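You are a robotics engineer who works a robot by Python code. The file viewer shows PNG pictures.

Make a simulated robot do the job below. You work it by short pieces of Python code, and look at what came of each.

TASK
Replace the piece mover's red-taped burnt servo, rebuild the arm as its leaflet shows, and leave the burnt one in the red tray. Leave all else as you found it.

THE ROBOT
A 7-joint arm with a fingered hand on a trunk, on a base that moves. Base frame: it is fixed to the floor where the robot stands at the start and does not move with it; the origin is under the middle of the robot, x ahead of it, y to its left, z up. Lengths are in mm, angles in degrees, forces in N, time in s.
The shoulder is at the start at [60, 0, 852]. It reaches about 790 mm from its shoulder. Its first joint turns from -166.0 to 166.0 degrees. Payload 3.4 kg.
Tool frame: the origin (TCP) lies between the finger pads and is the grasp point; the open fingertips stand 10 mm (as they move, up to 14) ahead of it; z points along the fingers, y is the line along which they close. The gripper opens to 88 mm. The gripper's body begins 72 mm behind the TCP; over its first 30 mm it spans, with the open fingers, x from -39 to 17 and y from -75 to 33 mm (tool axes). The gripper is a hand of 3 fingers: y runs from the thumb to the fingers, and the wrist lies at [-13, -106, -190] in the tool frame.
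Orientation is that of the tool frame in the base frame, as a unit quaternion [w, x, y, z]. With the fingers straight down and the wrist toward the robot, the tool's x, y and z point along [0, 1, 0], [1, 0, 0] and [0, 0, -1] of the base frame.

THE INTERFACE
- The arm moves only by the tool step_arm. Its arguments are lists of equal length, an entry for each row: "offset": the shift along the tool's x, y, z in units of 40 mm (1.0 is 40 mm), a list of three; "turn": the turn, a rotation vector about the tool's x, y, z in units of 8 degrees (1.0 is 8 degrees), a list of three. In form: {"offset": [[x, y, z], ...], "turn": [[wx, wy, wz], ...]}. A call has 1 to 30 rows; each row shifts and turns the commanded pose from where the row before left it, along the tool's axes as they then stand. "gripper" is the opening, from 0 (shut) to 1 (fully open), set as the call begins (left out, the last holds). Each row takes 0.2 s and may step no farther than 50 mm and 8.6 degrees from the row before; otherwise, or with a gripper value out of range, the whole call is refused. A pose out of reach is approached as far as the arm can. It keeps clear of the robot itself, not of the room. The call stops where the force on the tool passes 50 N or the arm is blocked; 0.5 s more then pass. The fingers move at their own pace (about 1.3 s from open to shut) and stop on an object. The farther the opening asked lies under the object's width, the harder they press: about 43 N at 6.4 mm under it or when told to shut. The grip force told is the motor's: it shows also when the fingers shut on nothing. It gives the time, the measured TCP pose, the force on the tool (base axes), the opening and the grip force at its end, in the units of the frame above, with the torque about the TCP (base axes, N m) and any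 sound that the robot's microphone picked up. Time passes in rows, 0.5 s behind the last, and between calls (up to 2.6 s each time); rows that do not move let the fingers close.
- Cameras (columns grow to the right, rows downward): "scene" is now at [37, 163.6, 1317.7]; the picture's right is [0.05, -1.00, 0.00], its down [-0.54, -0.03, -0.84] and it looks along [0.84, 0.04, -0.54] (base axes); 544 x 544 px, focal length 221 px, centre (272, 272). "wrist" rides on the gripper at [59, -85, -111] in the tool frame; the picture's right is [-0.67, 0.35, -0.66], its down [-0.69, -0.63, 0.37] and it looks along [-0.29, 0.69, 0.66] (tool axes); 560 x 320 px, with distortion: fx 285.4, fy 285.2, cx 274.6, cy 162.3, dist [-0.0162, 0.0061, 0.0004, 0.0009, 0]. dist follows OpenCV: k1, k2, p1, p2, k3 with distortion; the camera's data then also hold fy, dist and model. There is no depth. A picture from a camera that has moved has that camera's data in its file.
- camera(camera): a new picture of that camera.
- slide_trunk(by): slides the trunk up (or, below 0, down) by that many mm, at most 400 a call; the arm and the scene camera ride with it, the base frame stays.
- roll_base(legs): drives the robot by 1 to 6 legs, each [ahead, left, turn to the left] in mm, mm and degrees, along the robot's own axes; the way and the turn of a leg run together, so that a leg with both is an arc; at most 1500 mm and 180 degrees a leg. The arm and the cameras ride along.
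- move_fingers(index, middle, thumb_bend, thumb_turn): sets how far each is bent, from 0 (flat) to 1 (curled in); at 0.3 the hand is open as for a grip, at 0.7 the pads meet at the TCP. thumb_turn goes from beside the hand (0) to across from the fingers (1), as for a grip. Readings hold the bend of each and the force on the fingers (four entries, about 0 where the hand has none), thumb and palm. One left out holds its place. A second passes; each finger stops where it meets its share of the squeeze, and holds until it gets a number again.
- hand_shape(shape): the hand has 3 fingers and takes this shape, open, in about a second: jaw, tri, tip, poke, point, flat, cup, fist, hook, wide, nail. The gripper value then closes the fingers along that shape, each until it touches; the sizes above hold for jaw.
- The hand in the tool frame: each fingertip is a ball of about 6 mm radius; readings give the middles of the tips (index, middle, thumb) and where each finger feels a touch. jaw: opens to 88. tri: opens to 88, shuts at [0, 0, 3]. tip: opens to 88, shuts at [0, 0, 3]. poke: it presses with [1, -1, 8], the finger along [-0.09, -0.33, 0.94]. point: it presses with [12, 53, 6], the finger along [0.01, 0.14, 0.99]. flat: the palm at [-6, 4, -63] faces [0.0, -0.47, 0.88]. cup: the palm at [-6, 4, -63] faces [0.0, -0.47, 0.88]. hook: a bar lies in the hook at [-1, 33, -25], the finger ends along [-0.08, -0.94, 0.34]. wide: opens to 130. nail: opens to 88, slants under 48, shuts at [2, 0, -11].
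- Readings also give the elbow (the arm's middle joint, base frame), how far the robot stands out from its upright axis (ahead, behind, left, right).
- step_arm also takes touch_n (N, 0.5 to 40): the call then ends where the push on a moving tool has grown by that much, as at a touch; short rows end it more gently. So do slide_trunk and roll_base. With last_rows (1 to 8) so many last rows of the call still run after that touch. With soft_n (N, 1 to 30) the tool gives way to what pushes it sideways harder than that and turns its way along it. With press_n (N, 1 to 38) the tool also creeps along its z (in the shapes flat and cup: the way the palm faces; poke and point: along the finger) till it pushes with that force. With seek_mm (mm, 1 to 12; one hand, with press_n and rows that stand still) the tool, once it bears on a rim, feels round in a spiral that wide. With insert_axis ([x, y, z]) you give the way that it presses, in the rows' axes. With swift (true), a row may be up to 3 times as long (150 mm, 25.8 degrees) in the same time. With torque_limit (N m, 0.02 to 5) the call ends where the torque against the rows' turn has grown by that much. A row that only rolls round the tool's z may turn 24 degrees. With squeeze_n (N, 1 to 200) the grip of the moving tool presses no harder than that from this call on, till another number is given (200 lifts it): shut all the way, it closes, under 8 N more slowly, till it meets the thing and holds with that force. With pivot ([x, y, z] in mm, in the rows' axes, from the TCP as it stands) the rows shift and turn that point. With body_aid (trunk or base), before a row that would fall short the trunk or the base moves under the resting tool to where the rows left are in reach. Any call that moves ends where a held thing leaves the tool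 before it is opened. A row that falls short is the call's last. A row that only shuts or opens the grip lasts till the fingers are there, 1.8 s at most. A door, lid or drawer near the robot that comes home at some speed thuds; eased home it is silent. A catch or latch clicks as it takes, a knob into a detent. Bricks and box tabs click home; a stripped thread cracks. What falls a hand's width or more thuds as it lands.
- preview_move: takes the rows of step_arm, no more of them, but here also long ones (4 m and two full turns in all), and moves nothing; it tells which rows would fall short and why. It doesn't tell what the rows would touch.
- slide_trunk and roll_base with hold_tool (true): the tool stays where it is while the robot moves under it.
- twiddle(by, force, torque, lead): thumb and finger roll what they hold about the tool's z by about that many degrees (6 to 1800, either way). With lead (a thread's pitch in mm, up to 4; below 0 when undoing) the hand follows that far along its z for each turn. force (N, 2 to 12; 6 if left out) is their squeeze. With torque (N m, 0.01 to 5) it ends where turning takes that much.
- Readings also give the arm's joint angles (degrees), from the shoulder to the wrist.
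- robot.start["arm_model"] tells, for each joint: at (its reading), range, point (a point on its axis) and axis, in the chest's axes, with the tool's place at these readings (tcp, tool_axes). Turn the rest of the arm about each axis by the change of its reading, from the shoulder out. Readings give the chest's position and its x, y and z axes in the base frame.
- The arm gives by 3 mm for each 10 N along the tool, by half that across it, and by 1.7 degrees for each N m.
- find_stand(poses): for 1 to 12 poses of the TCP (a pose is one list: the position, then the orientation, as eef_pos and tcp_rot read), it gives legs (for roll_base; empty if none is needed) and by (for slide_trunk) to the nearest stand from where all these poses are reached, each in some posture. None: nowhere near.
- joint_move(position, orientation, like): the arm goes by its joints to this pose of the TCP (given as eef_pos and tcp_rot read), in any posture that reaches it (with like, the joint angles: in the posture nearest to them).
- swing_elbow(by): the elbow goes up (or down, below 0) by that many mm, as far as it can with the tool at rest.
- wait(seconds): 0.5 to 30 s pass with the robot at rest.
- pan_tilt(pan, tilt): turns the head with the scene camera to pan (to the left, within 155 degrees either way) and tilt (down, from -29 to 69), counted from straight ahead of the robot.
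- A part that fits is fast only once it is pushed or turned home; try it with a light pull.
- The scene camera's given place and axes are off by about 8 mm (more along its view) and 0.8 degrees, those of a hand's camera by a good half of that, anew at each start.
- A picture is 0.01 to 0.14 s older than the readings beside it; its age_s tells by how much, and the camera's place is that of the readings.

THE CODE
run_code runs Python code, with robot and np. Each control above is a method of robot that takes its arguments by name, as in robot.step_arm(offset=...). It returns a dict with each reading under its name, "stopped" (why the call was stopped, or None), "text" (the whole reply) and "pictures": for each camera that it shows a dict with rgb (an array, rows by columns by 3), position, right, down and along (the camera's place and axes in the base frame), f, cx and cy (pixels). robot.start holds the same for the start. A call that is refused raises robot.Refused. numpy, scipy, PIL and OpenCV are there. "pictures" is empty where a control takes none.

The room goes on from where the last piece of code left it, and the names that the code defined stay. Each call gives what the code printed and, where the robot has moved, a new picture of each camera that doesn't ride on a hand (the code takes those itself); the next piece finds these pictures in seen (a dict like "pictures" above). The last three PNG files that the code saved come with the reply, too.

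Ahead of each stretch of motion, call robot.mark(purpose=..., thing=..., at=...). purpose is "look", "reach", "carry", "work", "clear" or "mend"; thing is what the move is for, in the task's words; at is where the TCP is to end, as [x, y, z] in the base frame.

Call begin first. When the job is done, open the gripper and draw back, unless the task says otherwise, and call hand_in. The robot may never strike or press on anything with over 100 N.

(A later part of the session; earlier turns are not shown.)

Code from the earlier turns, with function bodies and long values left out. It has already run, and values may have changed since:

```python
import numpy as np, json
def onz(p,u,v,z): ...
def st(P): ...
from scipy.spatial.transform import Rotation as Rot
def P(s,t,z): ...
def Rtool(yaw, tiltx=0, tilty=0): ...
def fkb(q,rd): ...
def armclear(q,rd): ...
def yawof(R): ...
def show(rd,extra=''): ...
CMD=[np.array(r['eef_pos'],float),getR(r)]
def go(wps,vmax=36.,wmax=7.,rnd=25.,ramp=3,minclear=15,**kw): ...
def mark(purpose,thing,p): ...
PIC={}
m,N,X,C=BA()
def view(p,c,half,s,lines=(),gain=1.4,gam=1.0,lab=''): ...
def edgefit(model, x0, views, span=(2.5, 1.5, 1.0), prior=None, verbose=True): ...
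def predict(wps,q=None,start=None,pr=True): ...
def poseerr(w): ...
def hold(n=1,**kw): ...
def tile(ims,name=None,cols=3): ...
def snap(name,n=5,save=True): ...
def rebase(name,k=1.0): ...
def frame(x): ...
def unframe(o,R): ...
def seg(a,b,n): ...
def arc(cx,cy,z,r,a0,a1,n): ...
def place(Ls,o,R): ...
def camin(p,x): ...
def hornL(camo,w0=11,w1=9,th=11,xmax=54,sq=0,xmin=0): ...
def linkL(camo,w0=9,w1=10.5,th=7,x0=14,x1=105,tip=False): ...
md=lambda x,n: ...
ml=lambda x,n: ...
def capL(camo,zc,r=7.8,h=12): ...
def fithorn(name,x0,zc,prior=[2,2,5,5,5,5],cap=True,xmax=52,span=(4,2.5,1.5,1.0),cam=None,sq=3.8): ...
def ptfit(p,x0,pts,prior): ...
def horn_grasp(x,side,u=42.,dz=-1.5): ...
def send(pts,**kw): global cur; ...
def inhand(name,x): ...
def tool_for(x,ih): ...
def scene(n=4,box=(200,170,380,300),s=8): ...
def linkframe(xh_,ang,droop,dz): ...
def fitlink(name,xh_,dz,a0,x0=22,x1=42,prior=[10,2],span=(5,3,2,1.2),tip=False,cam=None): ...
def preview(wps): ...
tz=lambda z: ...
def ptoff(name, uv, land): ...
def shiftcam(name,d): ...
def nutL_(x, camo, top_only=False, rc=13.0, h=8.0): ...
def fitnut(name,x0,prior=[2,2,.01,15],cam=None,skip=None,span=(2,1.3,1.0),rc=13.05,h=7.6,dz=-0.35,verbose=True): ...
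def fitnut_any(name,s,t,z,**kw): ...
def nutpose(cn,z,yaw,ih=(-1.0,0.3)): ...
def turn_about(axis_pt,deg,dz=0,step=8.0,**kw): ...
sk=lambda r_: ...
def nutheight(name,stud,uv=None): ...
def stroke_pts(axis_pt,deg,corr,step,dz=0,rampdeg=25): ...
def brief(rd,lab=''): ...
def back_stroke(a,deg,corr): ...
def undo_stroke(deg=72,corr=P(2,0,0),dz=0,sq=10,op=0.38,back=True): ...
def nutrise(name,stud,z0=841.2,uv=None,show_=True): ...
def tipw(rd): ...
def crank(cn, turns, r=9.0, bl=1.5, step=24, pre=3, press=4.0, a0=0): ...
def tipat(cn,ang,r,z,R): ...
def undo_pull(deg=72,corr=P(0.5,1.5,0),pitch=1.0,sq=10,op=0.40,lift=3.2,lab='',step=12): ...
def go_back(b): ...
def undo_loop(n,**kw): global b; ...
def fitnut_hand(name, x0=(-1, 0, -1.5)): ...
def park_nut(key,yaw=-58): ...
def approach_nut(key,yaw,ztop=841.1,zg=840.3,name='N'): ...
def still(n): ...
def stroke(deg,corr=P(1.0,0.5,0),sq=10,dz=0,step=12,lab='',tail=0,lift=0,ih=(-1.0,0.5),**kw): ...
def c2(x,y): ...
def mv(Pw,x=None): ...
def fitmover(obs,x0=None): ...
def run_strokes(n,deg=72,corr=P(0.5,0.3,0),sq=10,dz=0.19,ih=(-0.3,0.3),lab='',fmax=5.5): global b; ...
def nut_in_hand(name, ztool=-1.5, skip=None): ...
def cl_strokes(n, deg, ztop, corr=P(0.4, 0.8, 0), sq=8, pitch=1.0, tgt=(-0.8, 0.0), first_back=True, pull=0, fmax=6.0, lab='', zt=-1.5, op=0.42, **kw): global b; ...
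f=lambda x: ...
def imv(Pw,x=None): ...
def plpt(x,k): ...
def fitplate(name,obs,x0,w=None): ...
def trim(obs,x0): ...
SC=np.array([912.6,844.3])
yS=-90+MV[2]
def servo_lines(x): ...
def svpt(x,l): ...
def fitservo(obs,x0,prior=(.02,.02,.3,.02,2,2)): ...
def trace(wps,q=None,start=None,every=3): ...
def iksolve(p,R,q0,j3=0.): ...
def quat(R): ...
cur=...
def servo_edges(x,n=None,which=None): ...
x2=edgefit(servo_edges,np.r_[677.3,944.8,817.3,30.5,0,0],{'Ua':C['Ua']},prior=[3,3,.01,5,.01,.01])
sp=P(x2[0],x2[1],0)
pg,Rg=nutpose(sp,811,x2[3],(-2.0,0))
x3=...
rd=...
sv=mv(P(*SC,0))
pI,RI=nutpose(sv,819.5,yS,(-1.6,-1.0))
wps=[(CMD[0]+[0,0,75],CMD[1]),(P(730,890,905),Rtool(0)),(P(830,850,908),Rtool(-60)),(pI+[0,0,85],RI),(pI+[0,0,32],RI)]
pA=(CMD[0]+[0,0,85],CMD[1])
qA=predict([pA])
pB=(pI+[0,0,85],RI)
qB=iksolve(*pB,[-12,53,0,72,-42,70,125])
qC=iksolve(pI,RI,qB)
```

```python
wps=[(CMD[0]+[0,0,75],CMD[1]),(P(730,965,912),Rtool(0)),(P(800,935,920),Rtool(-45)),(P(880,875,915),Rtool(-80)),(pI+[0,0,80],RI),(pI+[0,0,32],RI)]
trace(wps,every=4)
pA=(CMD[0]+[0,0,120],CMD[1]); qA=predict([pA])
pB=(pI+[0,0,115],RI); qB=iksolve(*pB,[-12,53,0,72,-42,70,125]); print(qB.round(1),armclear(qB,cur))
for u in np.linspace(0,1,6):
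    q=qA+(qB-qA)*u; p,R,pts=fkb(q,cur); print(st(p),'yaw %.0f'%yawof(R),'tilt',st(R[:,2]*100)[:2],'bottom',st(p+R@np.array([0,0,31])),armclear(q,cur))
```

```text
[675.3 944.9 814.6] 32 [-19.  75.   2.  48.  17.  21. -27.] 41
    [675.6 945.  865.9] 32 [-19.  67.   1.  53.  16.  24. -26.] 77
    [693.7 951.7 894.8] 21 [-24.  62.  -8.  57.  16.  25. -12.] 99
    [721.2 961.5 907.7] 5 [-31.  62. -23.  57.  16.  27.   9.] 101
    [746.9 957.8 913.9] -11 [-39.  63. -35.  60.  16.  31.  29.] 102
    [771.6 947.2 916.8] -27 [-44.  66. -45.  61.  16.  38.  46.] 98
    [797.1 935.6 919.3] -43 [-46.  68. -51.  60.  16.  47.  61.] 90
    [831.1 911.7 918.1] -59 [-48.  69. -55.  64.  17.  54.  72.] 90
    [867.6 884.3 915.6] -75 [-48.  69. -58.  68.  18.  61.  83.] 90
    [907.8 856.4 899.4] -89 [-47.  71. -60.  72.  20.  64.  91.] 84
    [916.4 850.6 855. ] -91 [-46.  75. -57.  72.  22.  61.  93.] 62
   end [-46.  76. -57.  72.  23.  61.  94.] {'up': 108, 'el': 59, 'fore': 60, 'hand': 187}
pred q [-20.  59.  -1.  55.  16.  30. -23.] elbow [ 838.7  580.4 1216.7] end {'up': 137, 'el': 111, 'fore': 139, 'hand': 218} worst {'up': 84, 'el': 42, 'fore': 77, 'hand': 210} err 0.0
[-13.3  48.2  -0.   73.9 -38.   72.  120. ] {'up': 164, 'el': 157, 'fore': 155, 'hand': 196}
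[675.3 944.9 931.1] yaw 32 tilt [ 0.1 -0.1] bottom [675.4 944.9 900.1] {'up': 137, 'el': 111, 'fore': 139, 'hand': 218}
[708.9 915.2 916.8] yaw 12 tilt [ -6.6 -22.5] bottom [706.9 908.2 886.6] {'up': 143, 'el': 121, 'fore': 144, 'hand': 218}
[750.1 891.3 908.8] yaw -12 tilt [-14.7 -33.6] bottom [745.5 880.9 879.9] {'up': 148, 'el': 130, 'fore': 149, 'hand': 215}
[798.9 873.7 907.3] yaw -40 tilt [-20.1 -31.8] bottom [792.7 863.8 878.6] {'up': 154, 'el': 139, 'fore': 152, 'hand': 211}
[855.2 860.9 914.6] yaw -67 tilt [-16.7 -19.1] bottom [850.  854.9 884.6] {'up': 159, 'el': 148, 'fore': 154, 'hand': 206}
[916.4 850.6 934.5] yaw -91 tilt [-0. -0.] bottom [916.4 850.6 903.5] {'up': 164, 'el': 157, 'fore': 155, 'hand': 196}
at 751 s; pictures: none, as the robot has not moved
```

```python
rd=go([pA],vmax=28,ramp=3); brief(rd)
ok=False
try:
    rd=robot.joint_move(position=[float(v) for v in pB[0]],orientation=quat(pB[1]),like=[float(v) for v in qB]); cur=rd; CMD[:]=[pB[0].copy(),pB[1].copy()]; show(rd); ok=rd['stopped'] is None
except robot.Refused as e: print('refused',e)
if ok:
    rd=go([(pI+[0,0,30],RI)],vmax=20,ramp=3); show(rd)
snap('Va'); print(poseerr(PIC['Va']))
```

```text
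t=753.1 None [675.  943.  932.1] yaw 32 F [-1.  -0.6 -0.8] Tz 0.01 w 14.6 tips [[4.0, 12.0, 3.0], [-10.0, 12.0, 3.0], [-0.0, -17.0, 2.0]] q [-20.0, 59.0, -0.0, 55.0, 15.0, 31.0, -23.0]
 t=756.1 stop= None tcp [916.4 851.5 935. ] yaw -90.6 zax [ 0.002 -0.001] F [-0.1  0.  -1.4] Tq [-0.03  0.   -0.03] w 14.0 grip 14.8 ff [8.2, 4.9, 0.0, 0.1, 13.2, 0.0]
   q [-14.9, 48.5, -2.5, 73.3, -36.1, 71.7, 118.9] elbow [ 869.2  561.8 1259.3] clear {'up': 164, 'el': 155, 'fore': 155, 'hand': 197} trunk 5.0 {'touch': [[5.2, 8.9, 3.4], [-8.9, 9.1, 4.1], [-1.3, -11.2, 2.6]]}
 t=758.0 stop= None tcp [916.2 850.7 852. ] yaw -90.7 zax [ 0.002 -0.001] F [-0.5 -0.6 -0.8] Tq [-0.03 -0.01 -0.02] w 14.1 grip 14.9 ff [9.2, 4.8, 0.0, 0.0, 14.0, 0.1]
   q [-15.8, 59.1, -4.0, 71.6, -36.6, 64.4, 124.3] elbow [ 859.2  585.2 1217.7] clear {'up': 136, 'el': 111, 'fore': 113, 'hand': 187} trunk 5.0 {'touch': [[4.7, 9.0, 3.1], [-10.2, 9.1, 2.6], [0.3, -11.0, 1.7]]}
(array([-0.1, -0.6,  2.1]), array([-0.03, -0.09, -0.03]))
at 758 s; pictures: scene, v131.png
```

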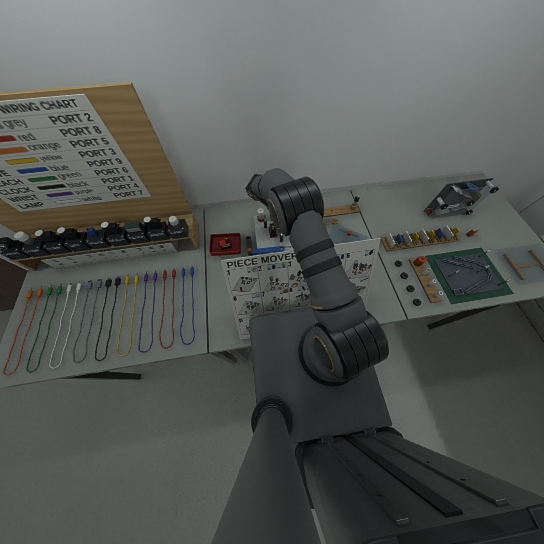

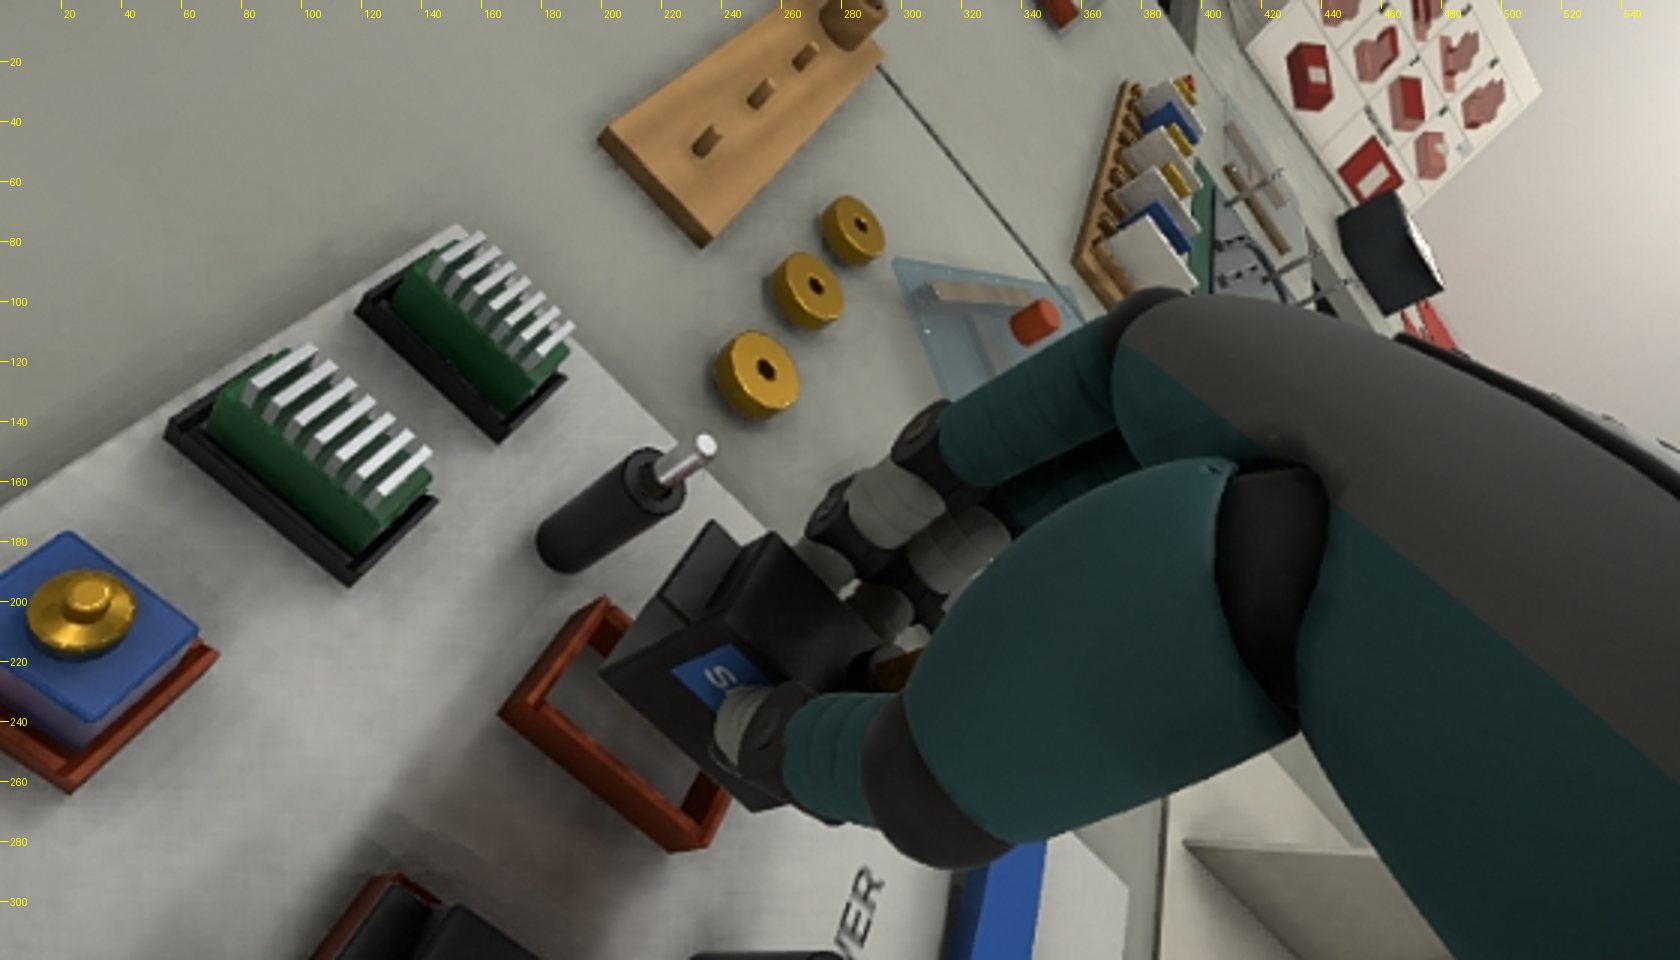

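```python
tile([view(C['Va'],(222,226),62,12,[],gam=.5,gain=2,lab='Va')])
tile([view(C[k],(222,222),52,8,[],gam=.5,gain=2,lab=k) for k in('Sb','Sc')])
```

```text
at 758 s; pictures: v132.png, v133.png
```

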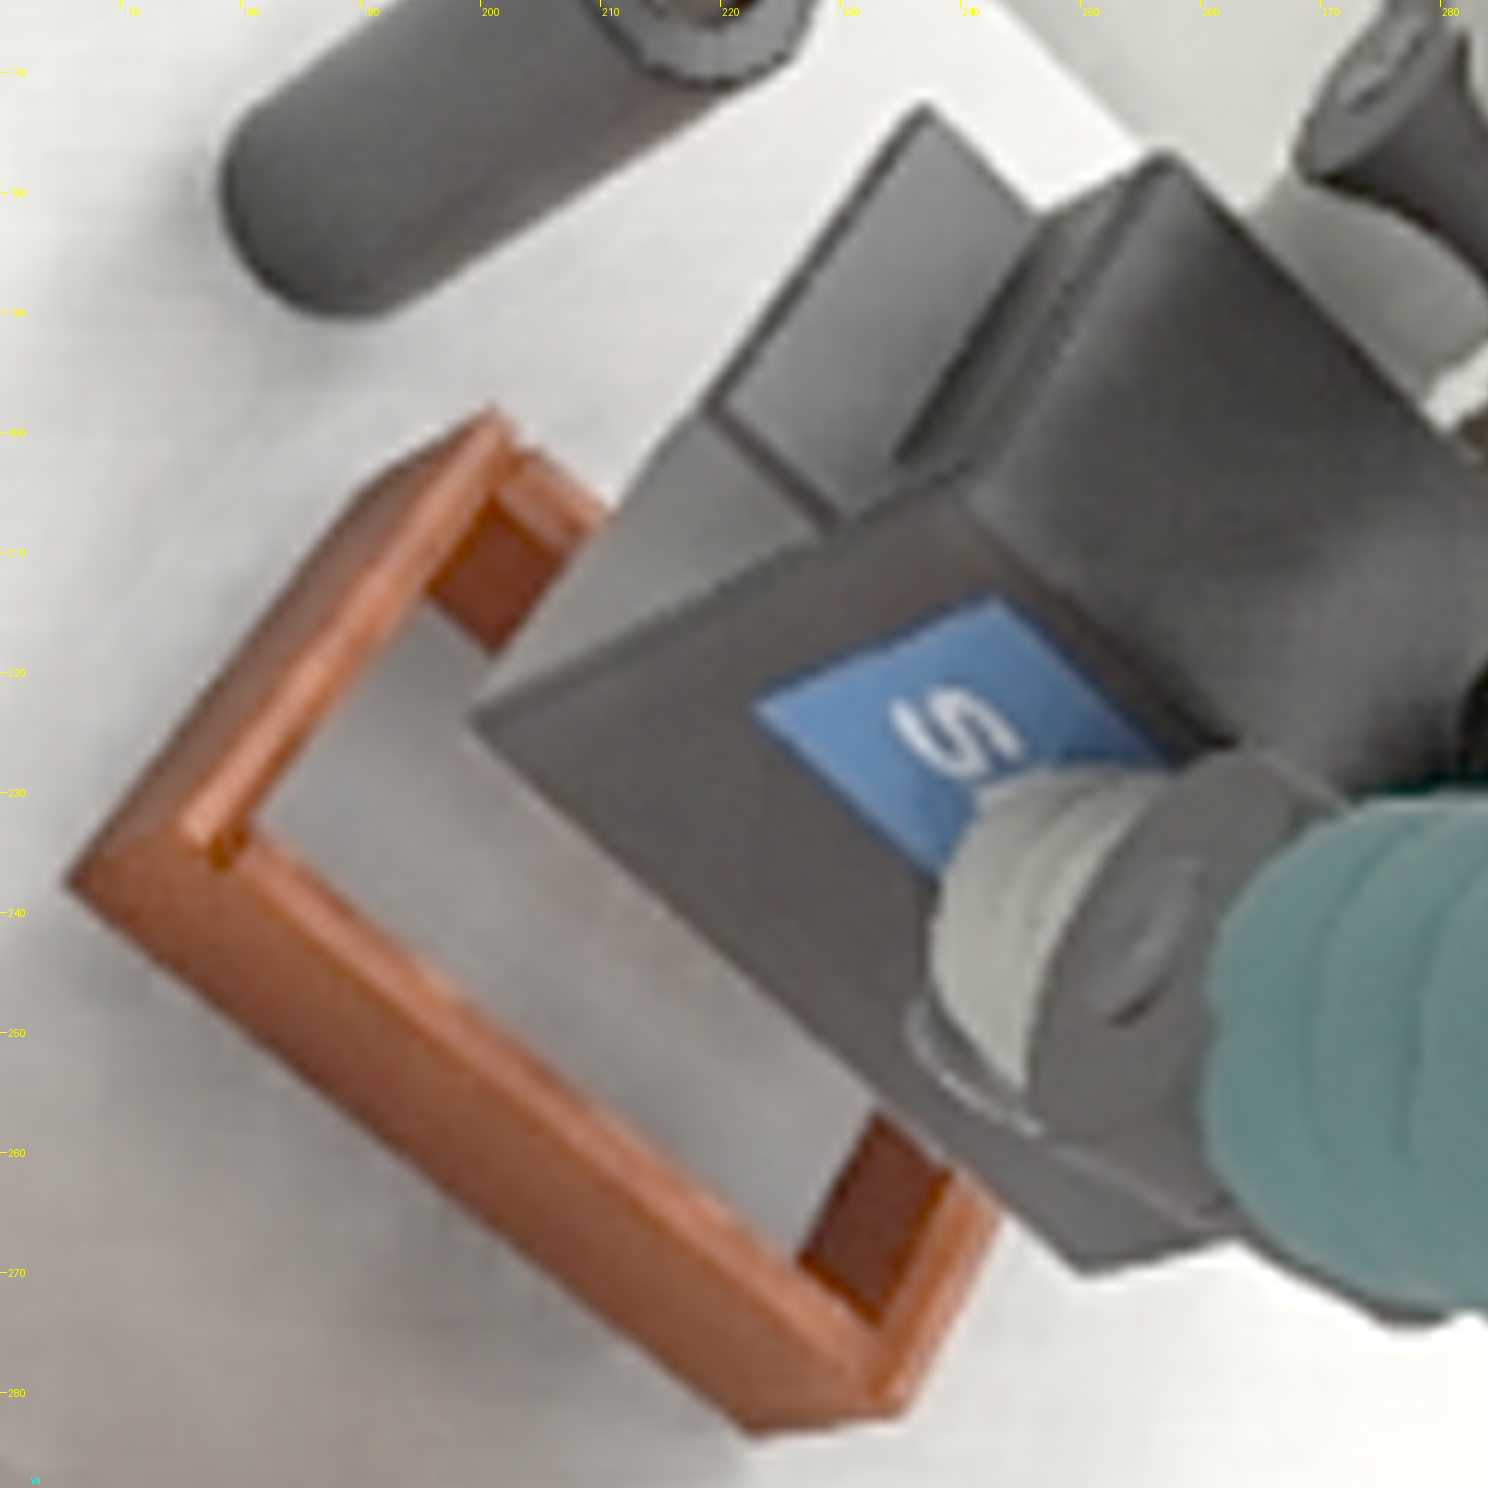

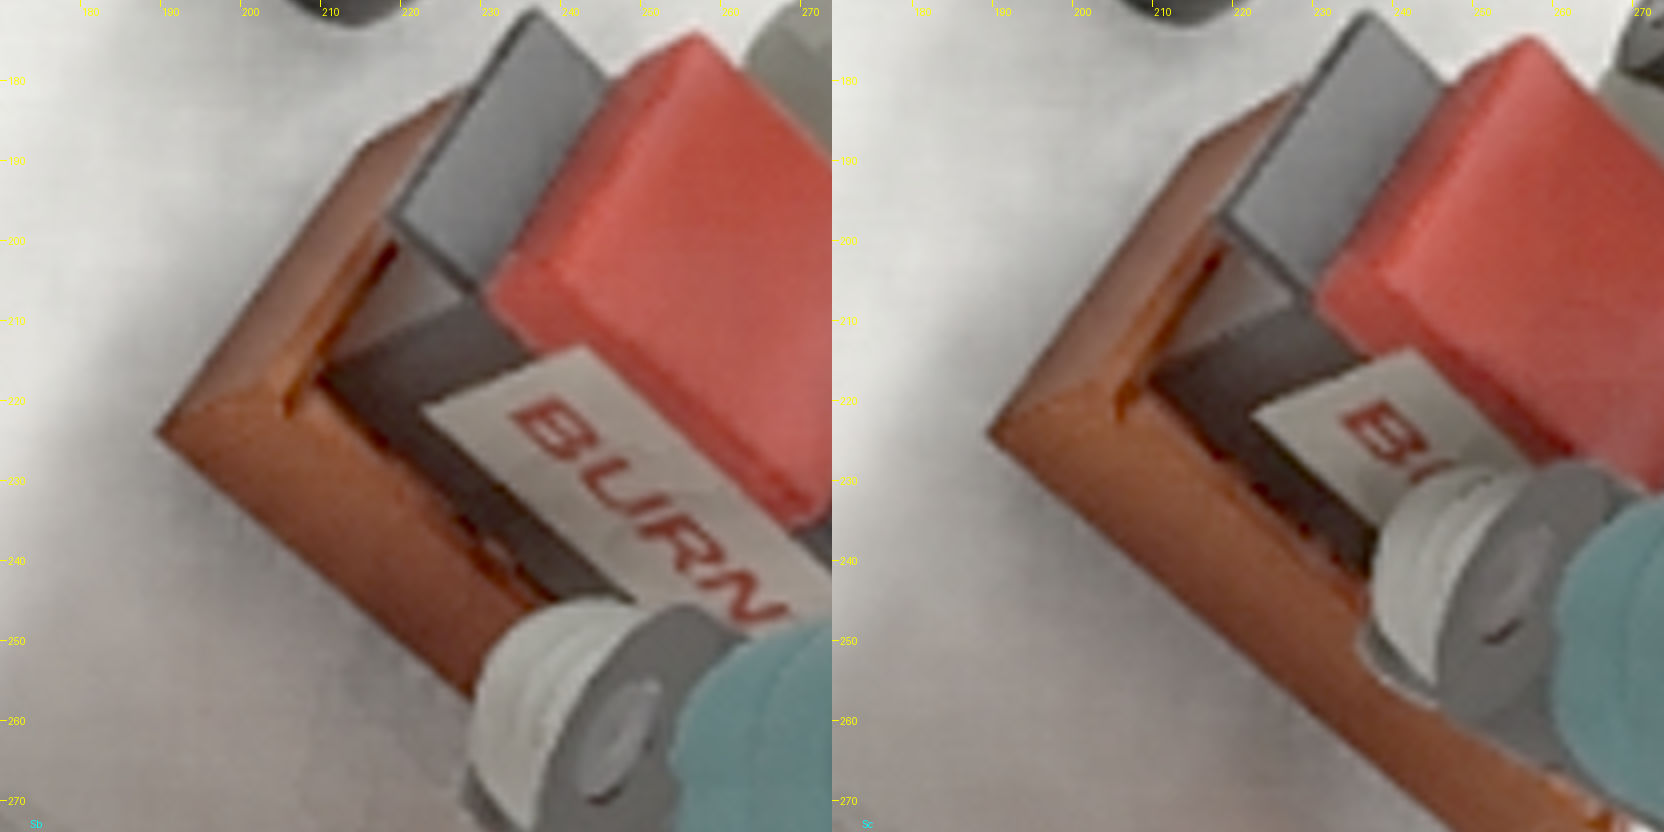

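```python
def pk(n,uvs): return np.array([onz(C[n],*uv,789.6) for uv in uvs])
A=pk('Sc',[(189.2,224),(215.5,188)]); B=pk('Va',[(165.3,237.5),(190,205)]); print([st(x) for x in A],[st(x) for x in B],st(onz(C['Va'],223,284,789.6)))
d=(B-A).mean(0); print('offset',st(d),'Sc tp',st(C['Sc']['tp']),yawof(C['Sc']['tR']))
pI=C['Sc']['tp']+d+C['Sc']['tR']@np.array([0.5,0.45,0]); print(st(pI),st(C['Va']['tp']),st(CMD[0]))
xh=fitservo([('Va',(-20,-10,-36),(198.7,224)),('Va',(20,-10,-36),(250.3,270.5)),('Va',(-20,10,0),(257.2,176)),('Va',(-27,8.8,-8),(237,172.3)),('Va',(-27,-8.8,-8),(218.7,197.5)),('Va',(-20,-10,0),(239.5,204))],np.r_[916,849,858,-90.6,0,0],prior=(.02,.02,.2,.02,.02,.02))
rebase('Va',0.8)
rd=go([(pI*[1,1,0]+[0,0,834.5],RI)],vmax=5,ramp=1,touch_n=2); brief(rd)
snap('Vb',save=False); print(poseerr(PIC['Vb']))
tile([view(C['Vb'],(222,226),62,10,[],gam=.5,gain=2,lab='Vb')])
```

```text
[array([903. , 870.9, 789.6]), array([929.5, 870.2, 789.6])] [array([903. , 871.2, 789.6]), array([928.9, 870.7, 789.6])] [901.8 824.3 789.6]
offset [-0.2  0.4  0. ] Sc tp [916.7 848.3 818.9] -90.56264918155645
[916.9 849.3 818.9] [916.4 850.  851.6] [916.4 850.6 849.5]
servo [916.4 847.8 856.6 -92.8  -1.1  -0.1] res [-0.3 -0.2  0.2  0.1  0.1 -0.5 -0.2  0.5  0.6 -0.4 -0.4  0.4]
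 t=759.3 None [918.6 848.7 833.2] yaw -91 F [ 0.1  0.1 -1.2] Tz -0.02 w 14.1 tips [[5.0, 13.0, 2.0], [-10.0, 12.0, 4.0], [0.0, -15.0, 1.0]] q [-16.0, 61.0, -4.0, 71.0, -37.0, 63.0, 125.0]
(array([ 1.2, -0.4, -1. ]), array([-0.03, -0.15,  0.11]))
at 759 s; pictures: scene, v134.png
```

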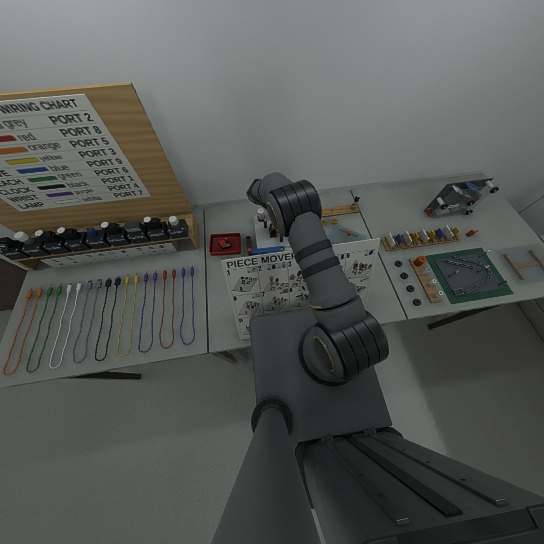

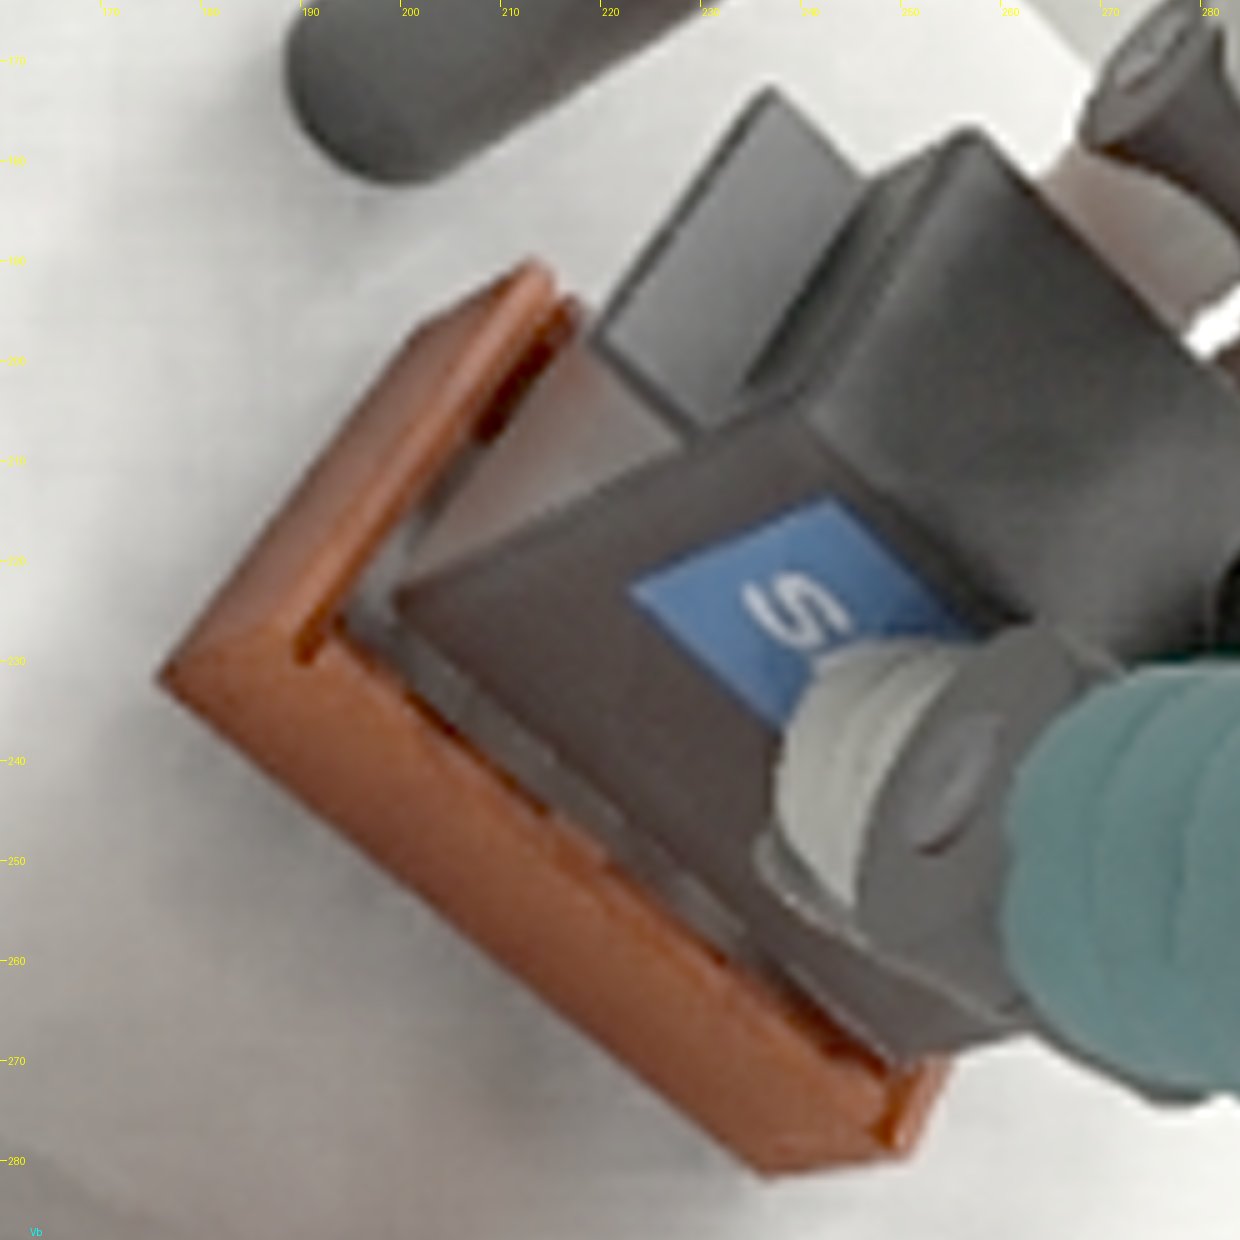

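```python
B=pk('Vb',[(175.5,232),(202,196.5),(236.3,281.8)]); print([st(x) for x in B])
pc=(B[1]+B[2])/2; print('pocket centre',st(pc),'yaw',np.degrees(np.arctan2(*(st(B[2])-st(B[0]))[[1,0]])))
ih=inhand('Va',xh); o=C['Vb']['tp']+C['Vb']['tR']@ih[0]; R=C['Vb']['tR']@ih[1]; xb=unframe(o,R); print('servo',xb.round(1),'bottom',st(svpt(xb,(0,0,-36))))
dd=(pc-svpt(xb,(0,0,-36)))*[1,1,0]; print(st(dd))
```

```text
[array([903.2, 871.4, 789.6]), array([930. , 870.9, 789.6]), array([902.2, 825.3, 789.6])]
pocket centre [916.1 848.1 789.6] yaw -91.24266367384459
servo [918.2 846.7 838.4 -92.6  -1.1  -0. ] bottom [917.5 846.7 802.4]
[-1.4  1.3 -0. ]
at 759 s; pictures: none, as the robot has not moved
```

```python
R2=Rot.from_euler('z',1.6,degrees=True).as_matrix()@CMD[1]; p=CMD[0]+P(-1.3,1.1,0)
rd=send([(p+[0,0,-0.5],R2)])
rd=go([(p+[0,0,-19.5],R2)],vmax=3,ramp=1,touch_n=7); show(rd)
snap('Vc',save=False); print(poseerr(PIC['Vc']))
tile([view(C[k],(222,222),52,8,[],gam=.5,gain=2,lab=k) for k in('Vc','Sc')])
```

```text
t=761.3 stop= stopped in row 4: the force on the tool changed by as much as was asked; the commanded pose now lies on the row's line, as far along as the tool got tcp [916.1 850.5 832.1] yaw -89.2 zax [0.001 0.002] F [ 1.1 -0.1  1.8] Tq [ 0.04 -0.01  0.01] w 14.7 grip 15.4 ff [9.8, 5.9, 0.0, 0.0, 15.4, 0.1]
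   q [-16.3, 61.4, -4.4, 71.3, -37.1, 62.0, 124.6] elbow [ 857.   589.6 1206.6] clear {'up': 129, 'el': 101, 'fore': 104, 'hand': 185} trunk 5.0 {'touch': [[6.0, 8.9, 2.6], [-9.7, 8.7, 3.3], [-0.8, -10.9, 2.0]]}
(array([ 0.5, -0.5,  0.2]), array([ 0.01, -0.14, -0.15]))
at 761 s; pictures: scene, v135.png
```

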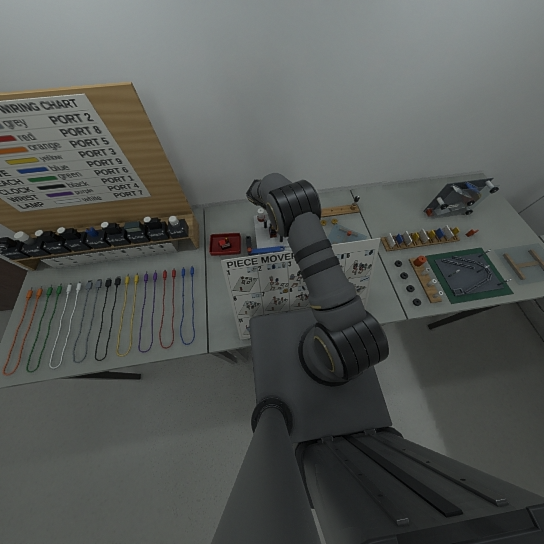

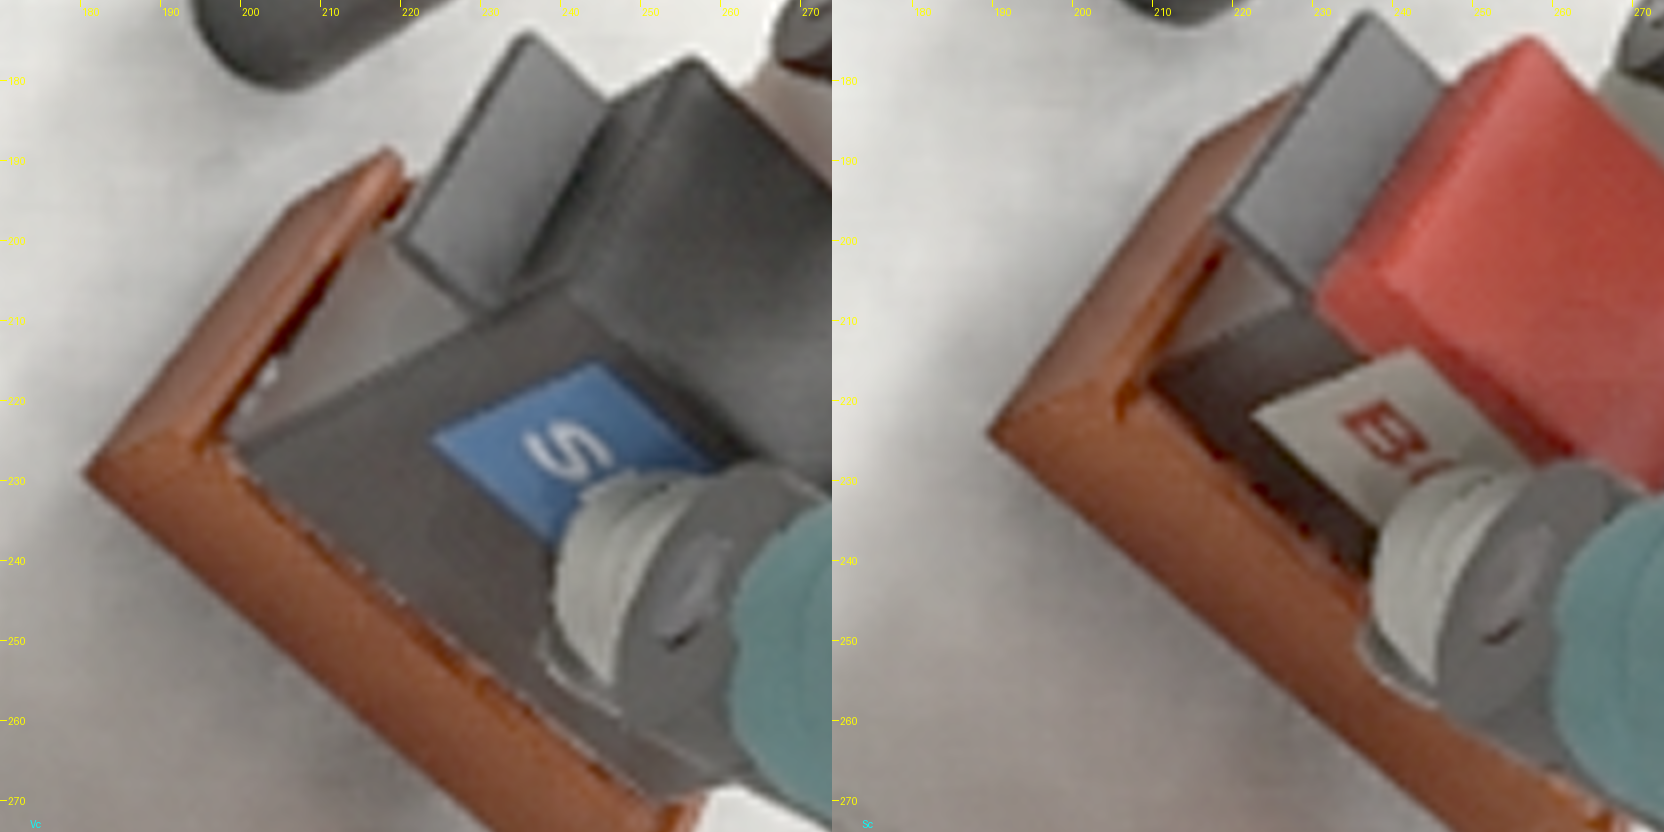

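```python
tile([view(C['Vc'],(226,230),58,13,[],gam=.5,gain=2,lab='Vc')])
```

```text
at 761 s; pictures: v136.png
```

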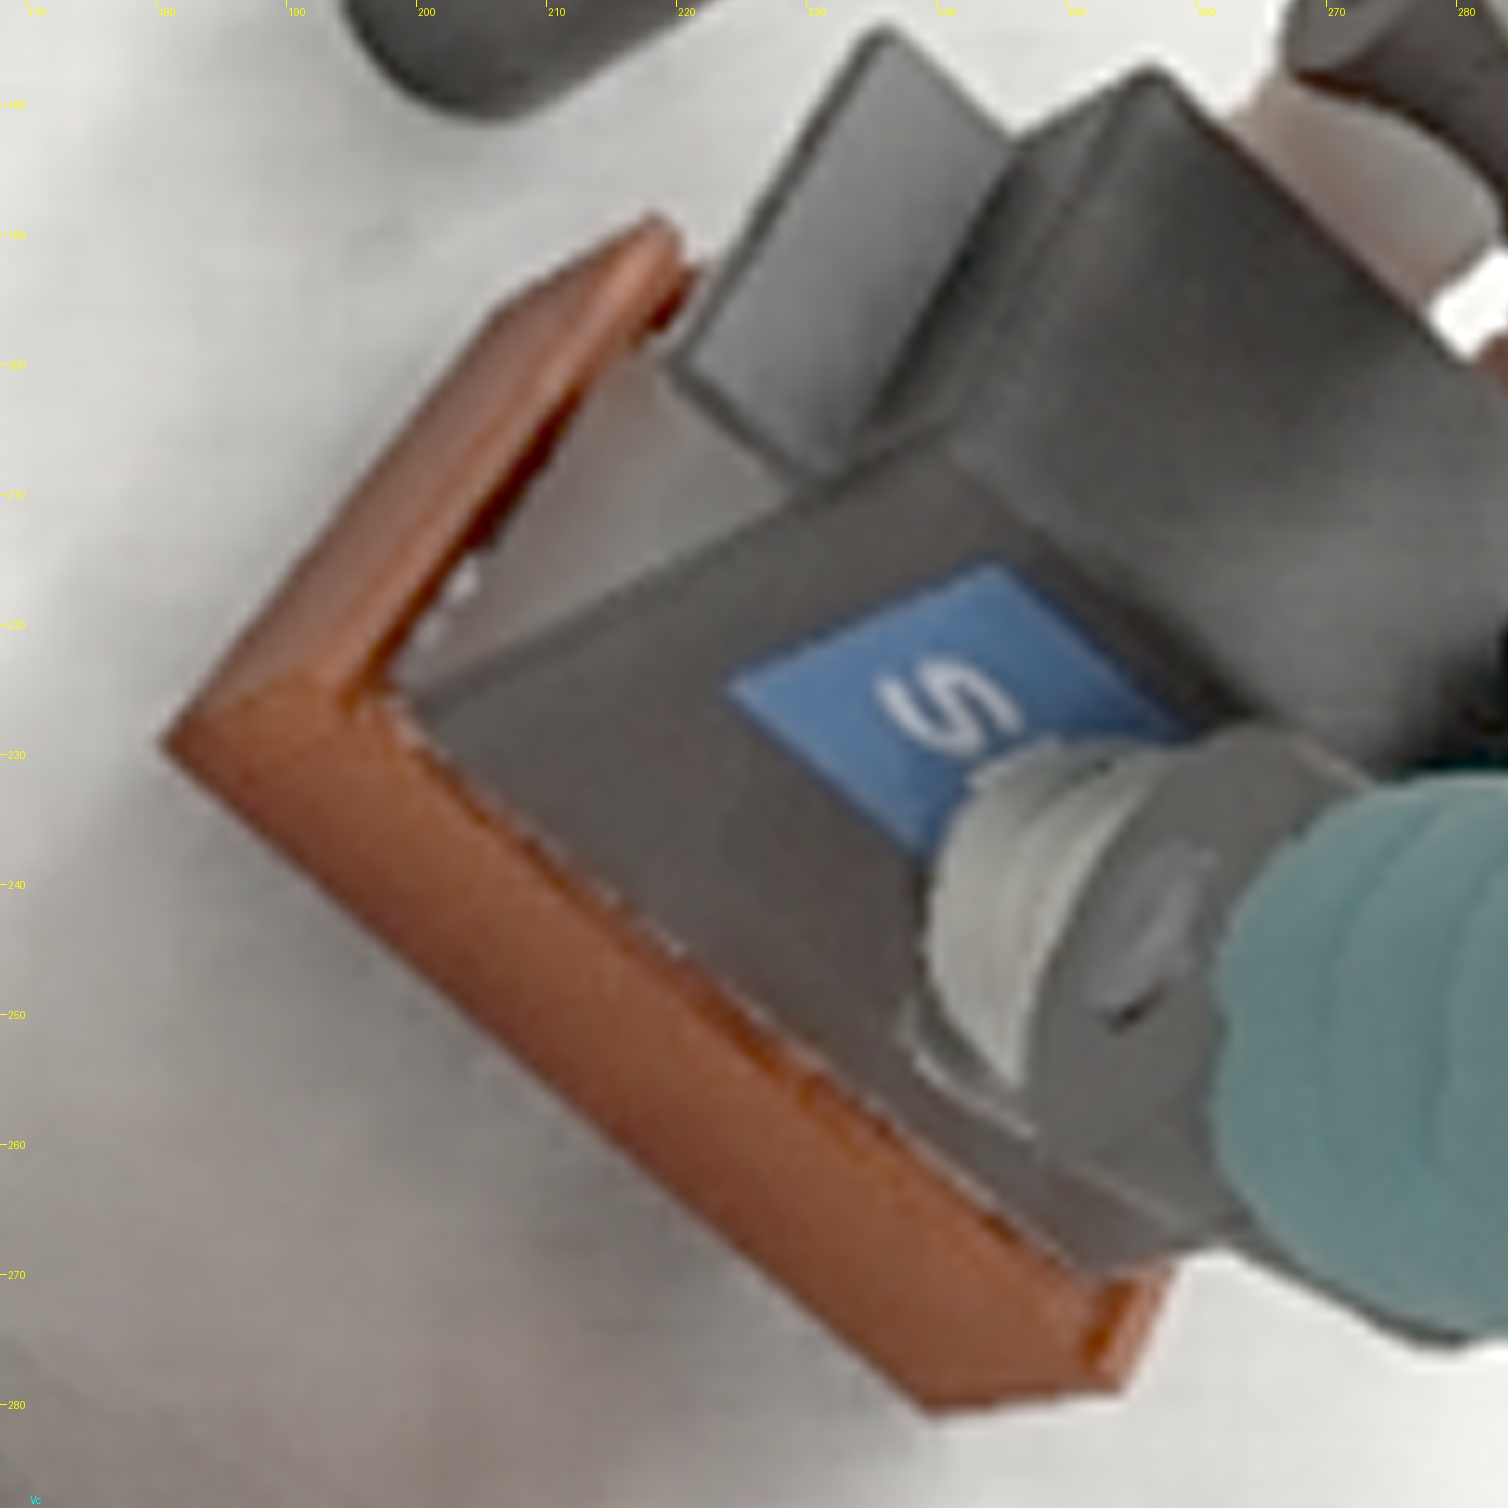

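```python
B=pk('Vc',[(180,229),(206,196),(239.7,281)]); pc=(B[1]+B[2])/2; print([st(x) for x in B],st(pc))
xh2=fitservo([('Vc',(-20,-10,-36),(199.8,226.5)),('Vc',(20,-10,-36),(252.5,270.7)),('Vc',(-20,10,0),(256.5,176.5)),('Vc',(-27,8.8,-8),(236,173.5)),('Vc',(-27,-8.8,-8),(219.3,200)),('Vc',(-20,-10,0),(240,206))],np.r_[916,848,837.2,-90.6,0,0],prior=(.02,.02,1,.02,.02,.02)); print(st(svpt(xh2,(0,0,-36))))
p=CMD[0]+P(1.0,-0.2,0)
rd=go([(p+[0,0,0.2],CMD[1]),(p+[0,0,-16.5],CMD[1])],vmax=2.5,ramp=1,rnd=0.3,touch_n=10); show(rd)
snap('Vd',save=False); print(poseerr(PIC['Vd']))
tile([view(C[k],(222,222),52,8,[],gam=.5,gain=2,lab=k) for k in('Vd','Sc')])
```

```text
[array([902.9, 871.4, 789.6]), array([928.7, 870.6, 789.6]), array([901.8, 824.8, 789.6])] [915.3 847.7 789.6]
servo [916.5 847.3 837.2 -89.2  -1.6  -0.6] res [-0.6 -0.1  0.4 -0.1  0.2 -0.2 -0.   0.7  0.3 -0.5 -0.2  0.2]
[915.5 846.9 801.2]
 t=762.9 stop= stopped in row 5: the force on the tool changed by as much as was asked; the commanded pose now lies on the row's line, as far along as the tool got tcp [916.9 851.1 832.2] yaw -89.2 zax [0. 0.] F [-1.6 -2.2  2.4] Tq [-0.04  0.07 -0.03] w 15.0 grip 14.9 ff [9.1, 4.6, 0.0, 0.1, 14.7, 0.0]
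   q [-16.2, 61.5, -4.6, 71.2, -36.9, 61.9, 124.3] elbow [ 857.   589.6 1206.6] clear {'up': 128, 'el': 101, 'fore': 104, 'hand': 185} trunk 5.0 {'touch': [[7.1, 8.2, 2.7], [-10.2, 8.7, 3.2], [0.1, -11.9, 2.3]]}
(array([0.8, 0.9, 0. ]), array([ 0.  , -0.05, -0.14]))
at 763 s; pictures: scene, v137.png
```

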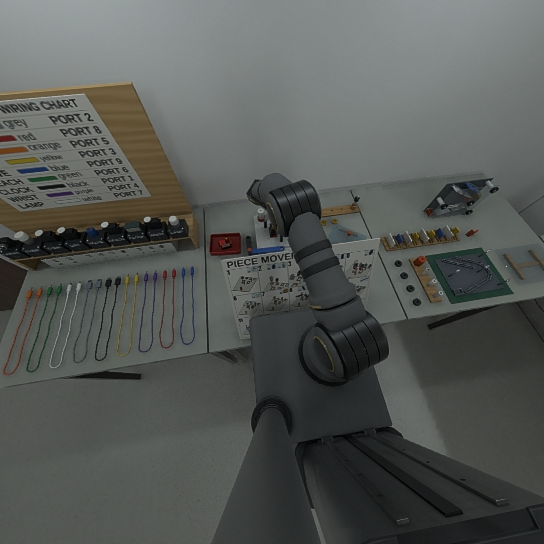

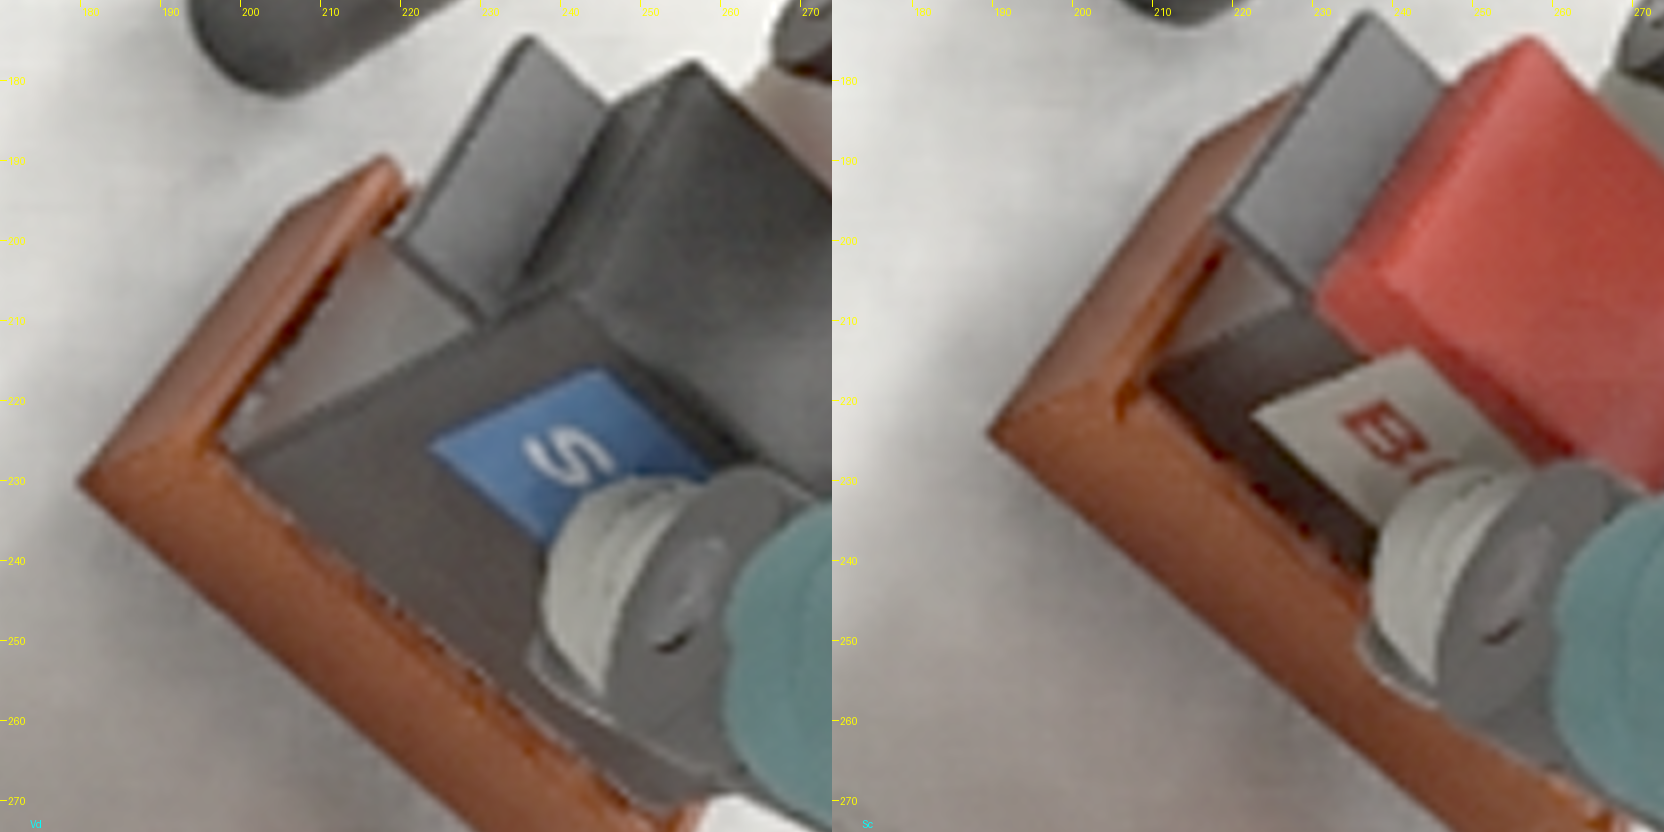

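```python
tile([view(C['Vd'],(226,230),58,13,[],gam=.5,gain=2,lab='Vd')])
tile([view(C['Sd'],(222,232),58,13,[],gam=.5,gain=2,lab='Sd')])
```

```text
at 763 s; pictures: v138.png, v139.png
```

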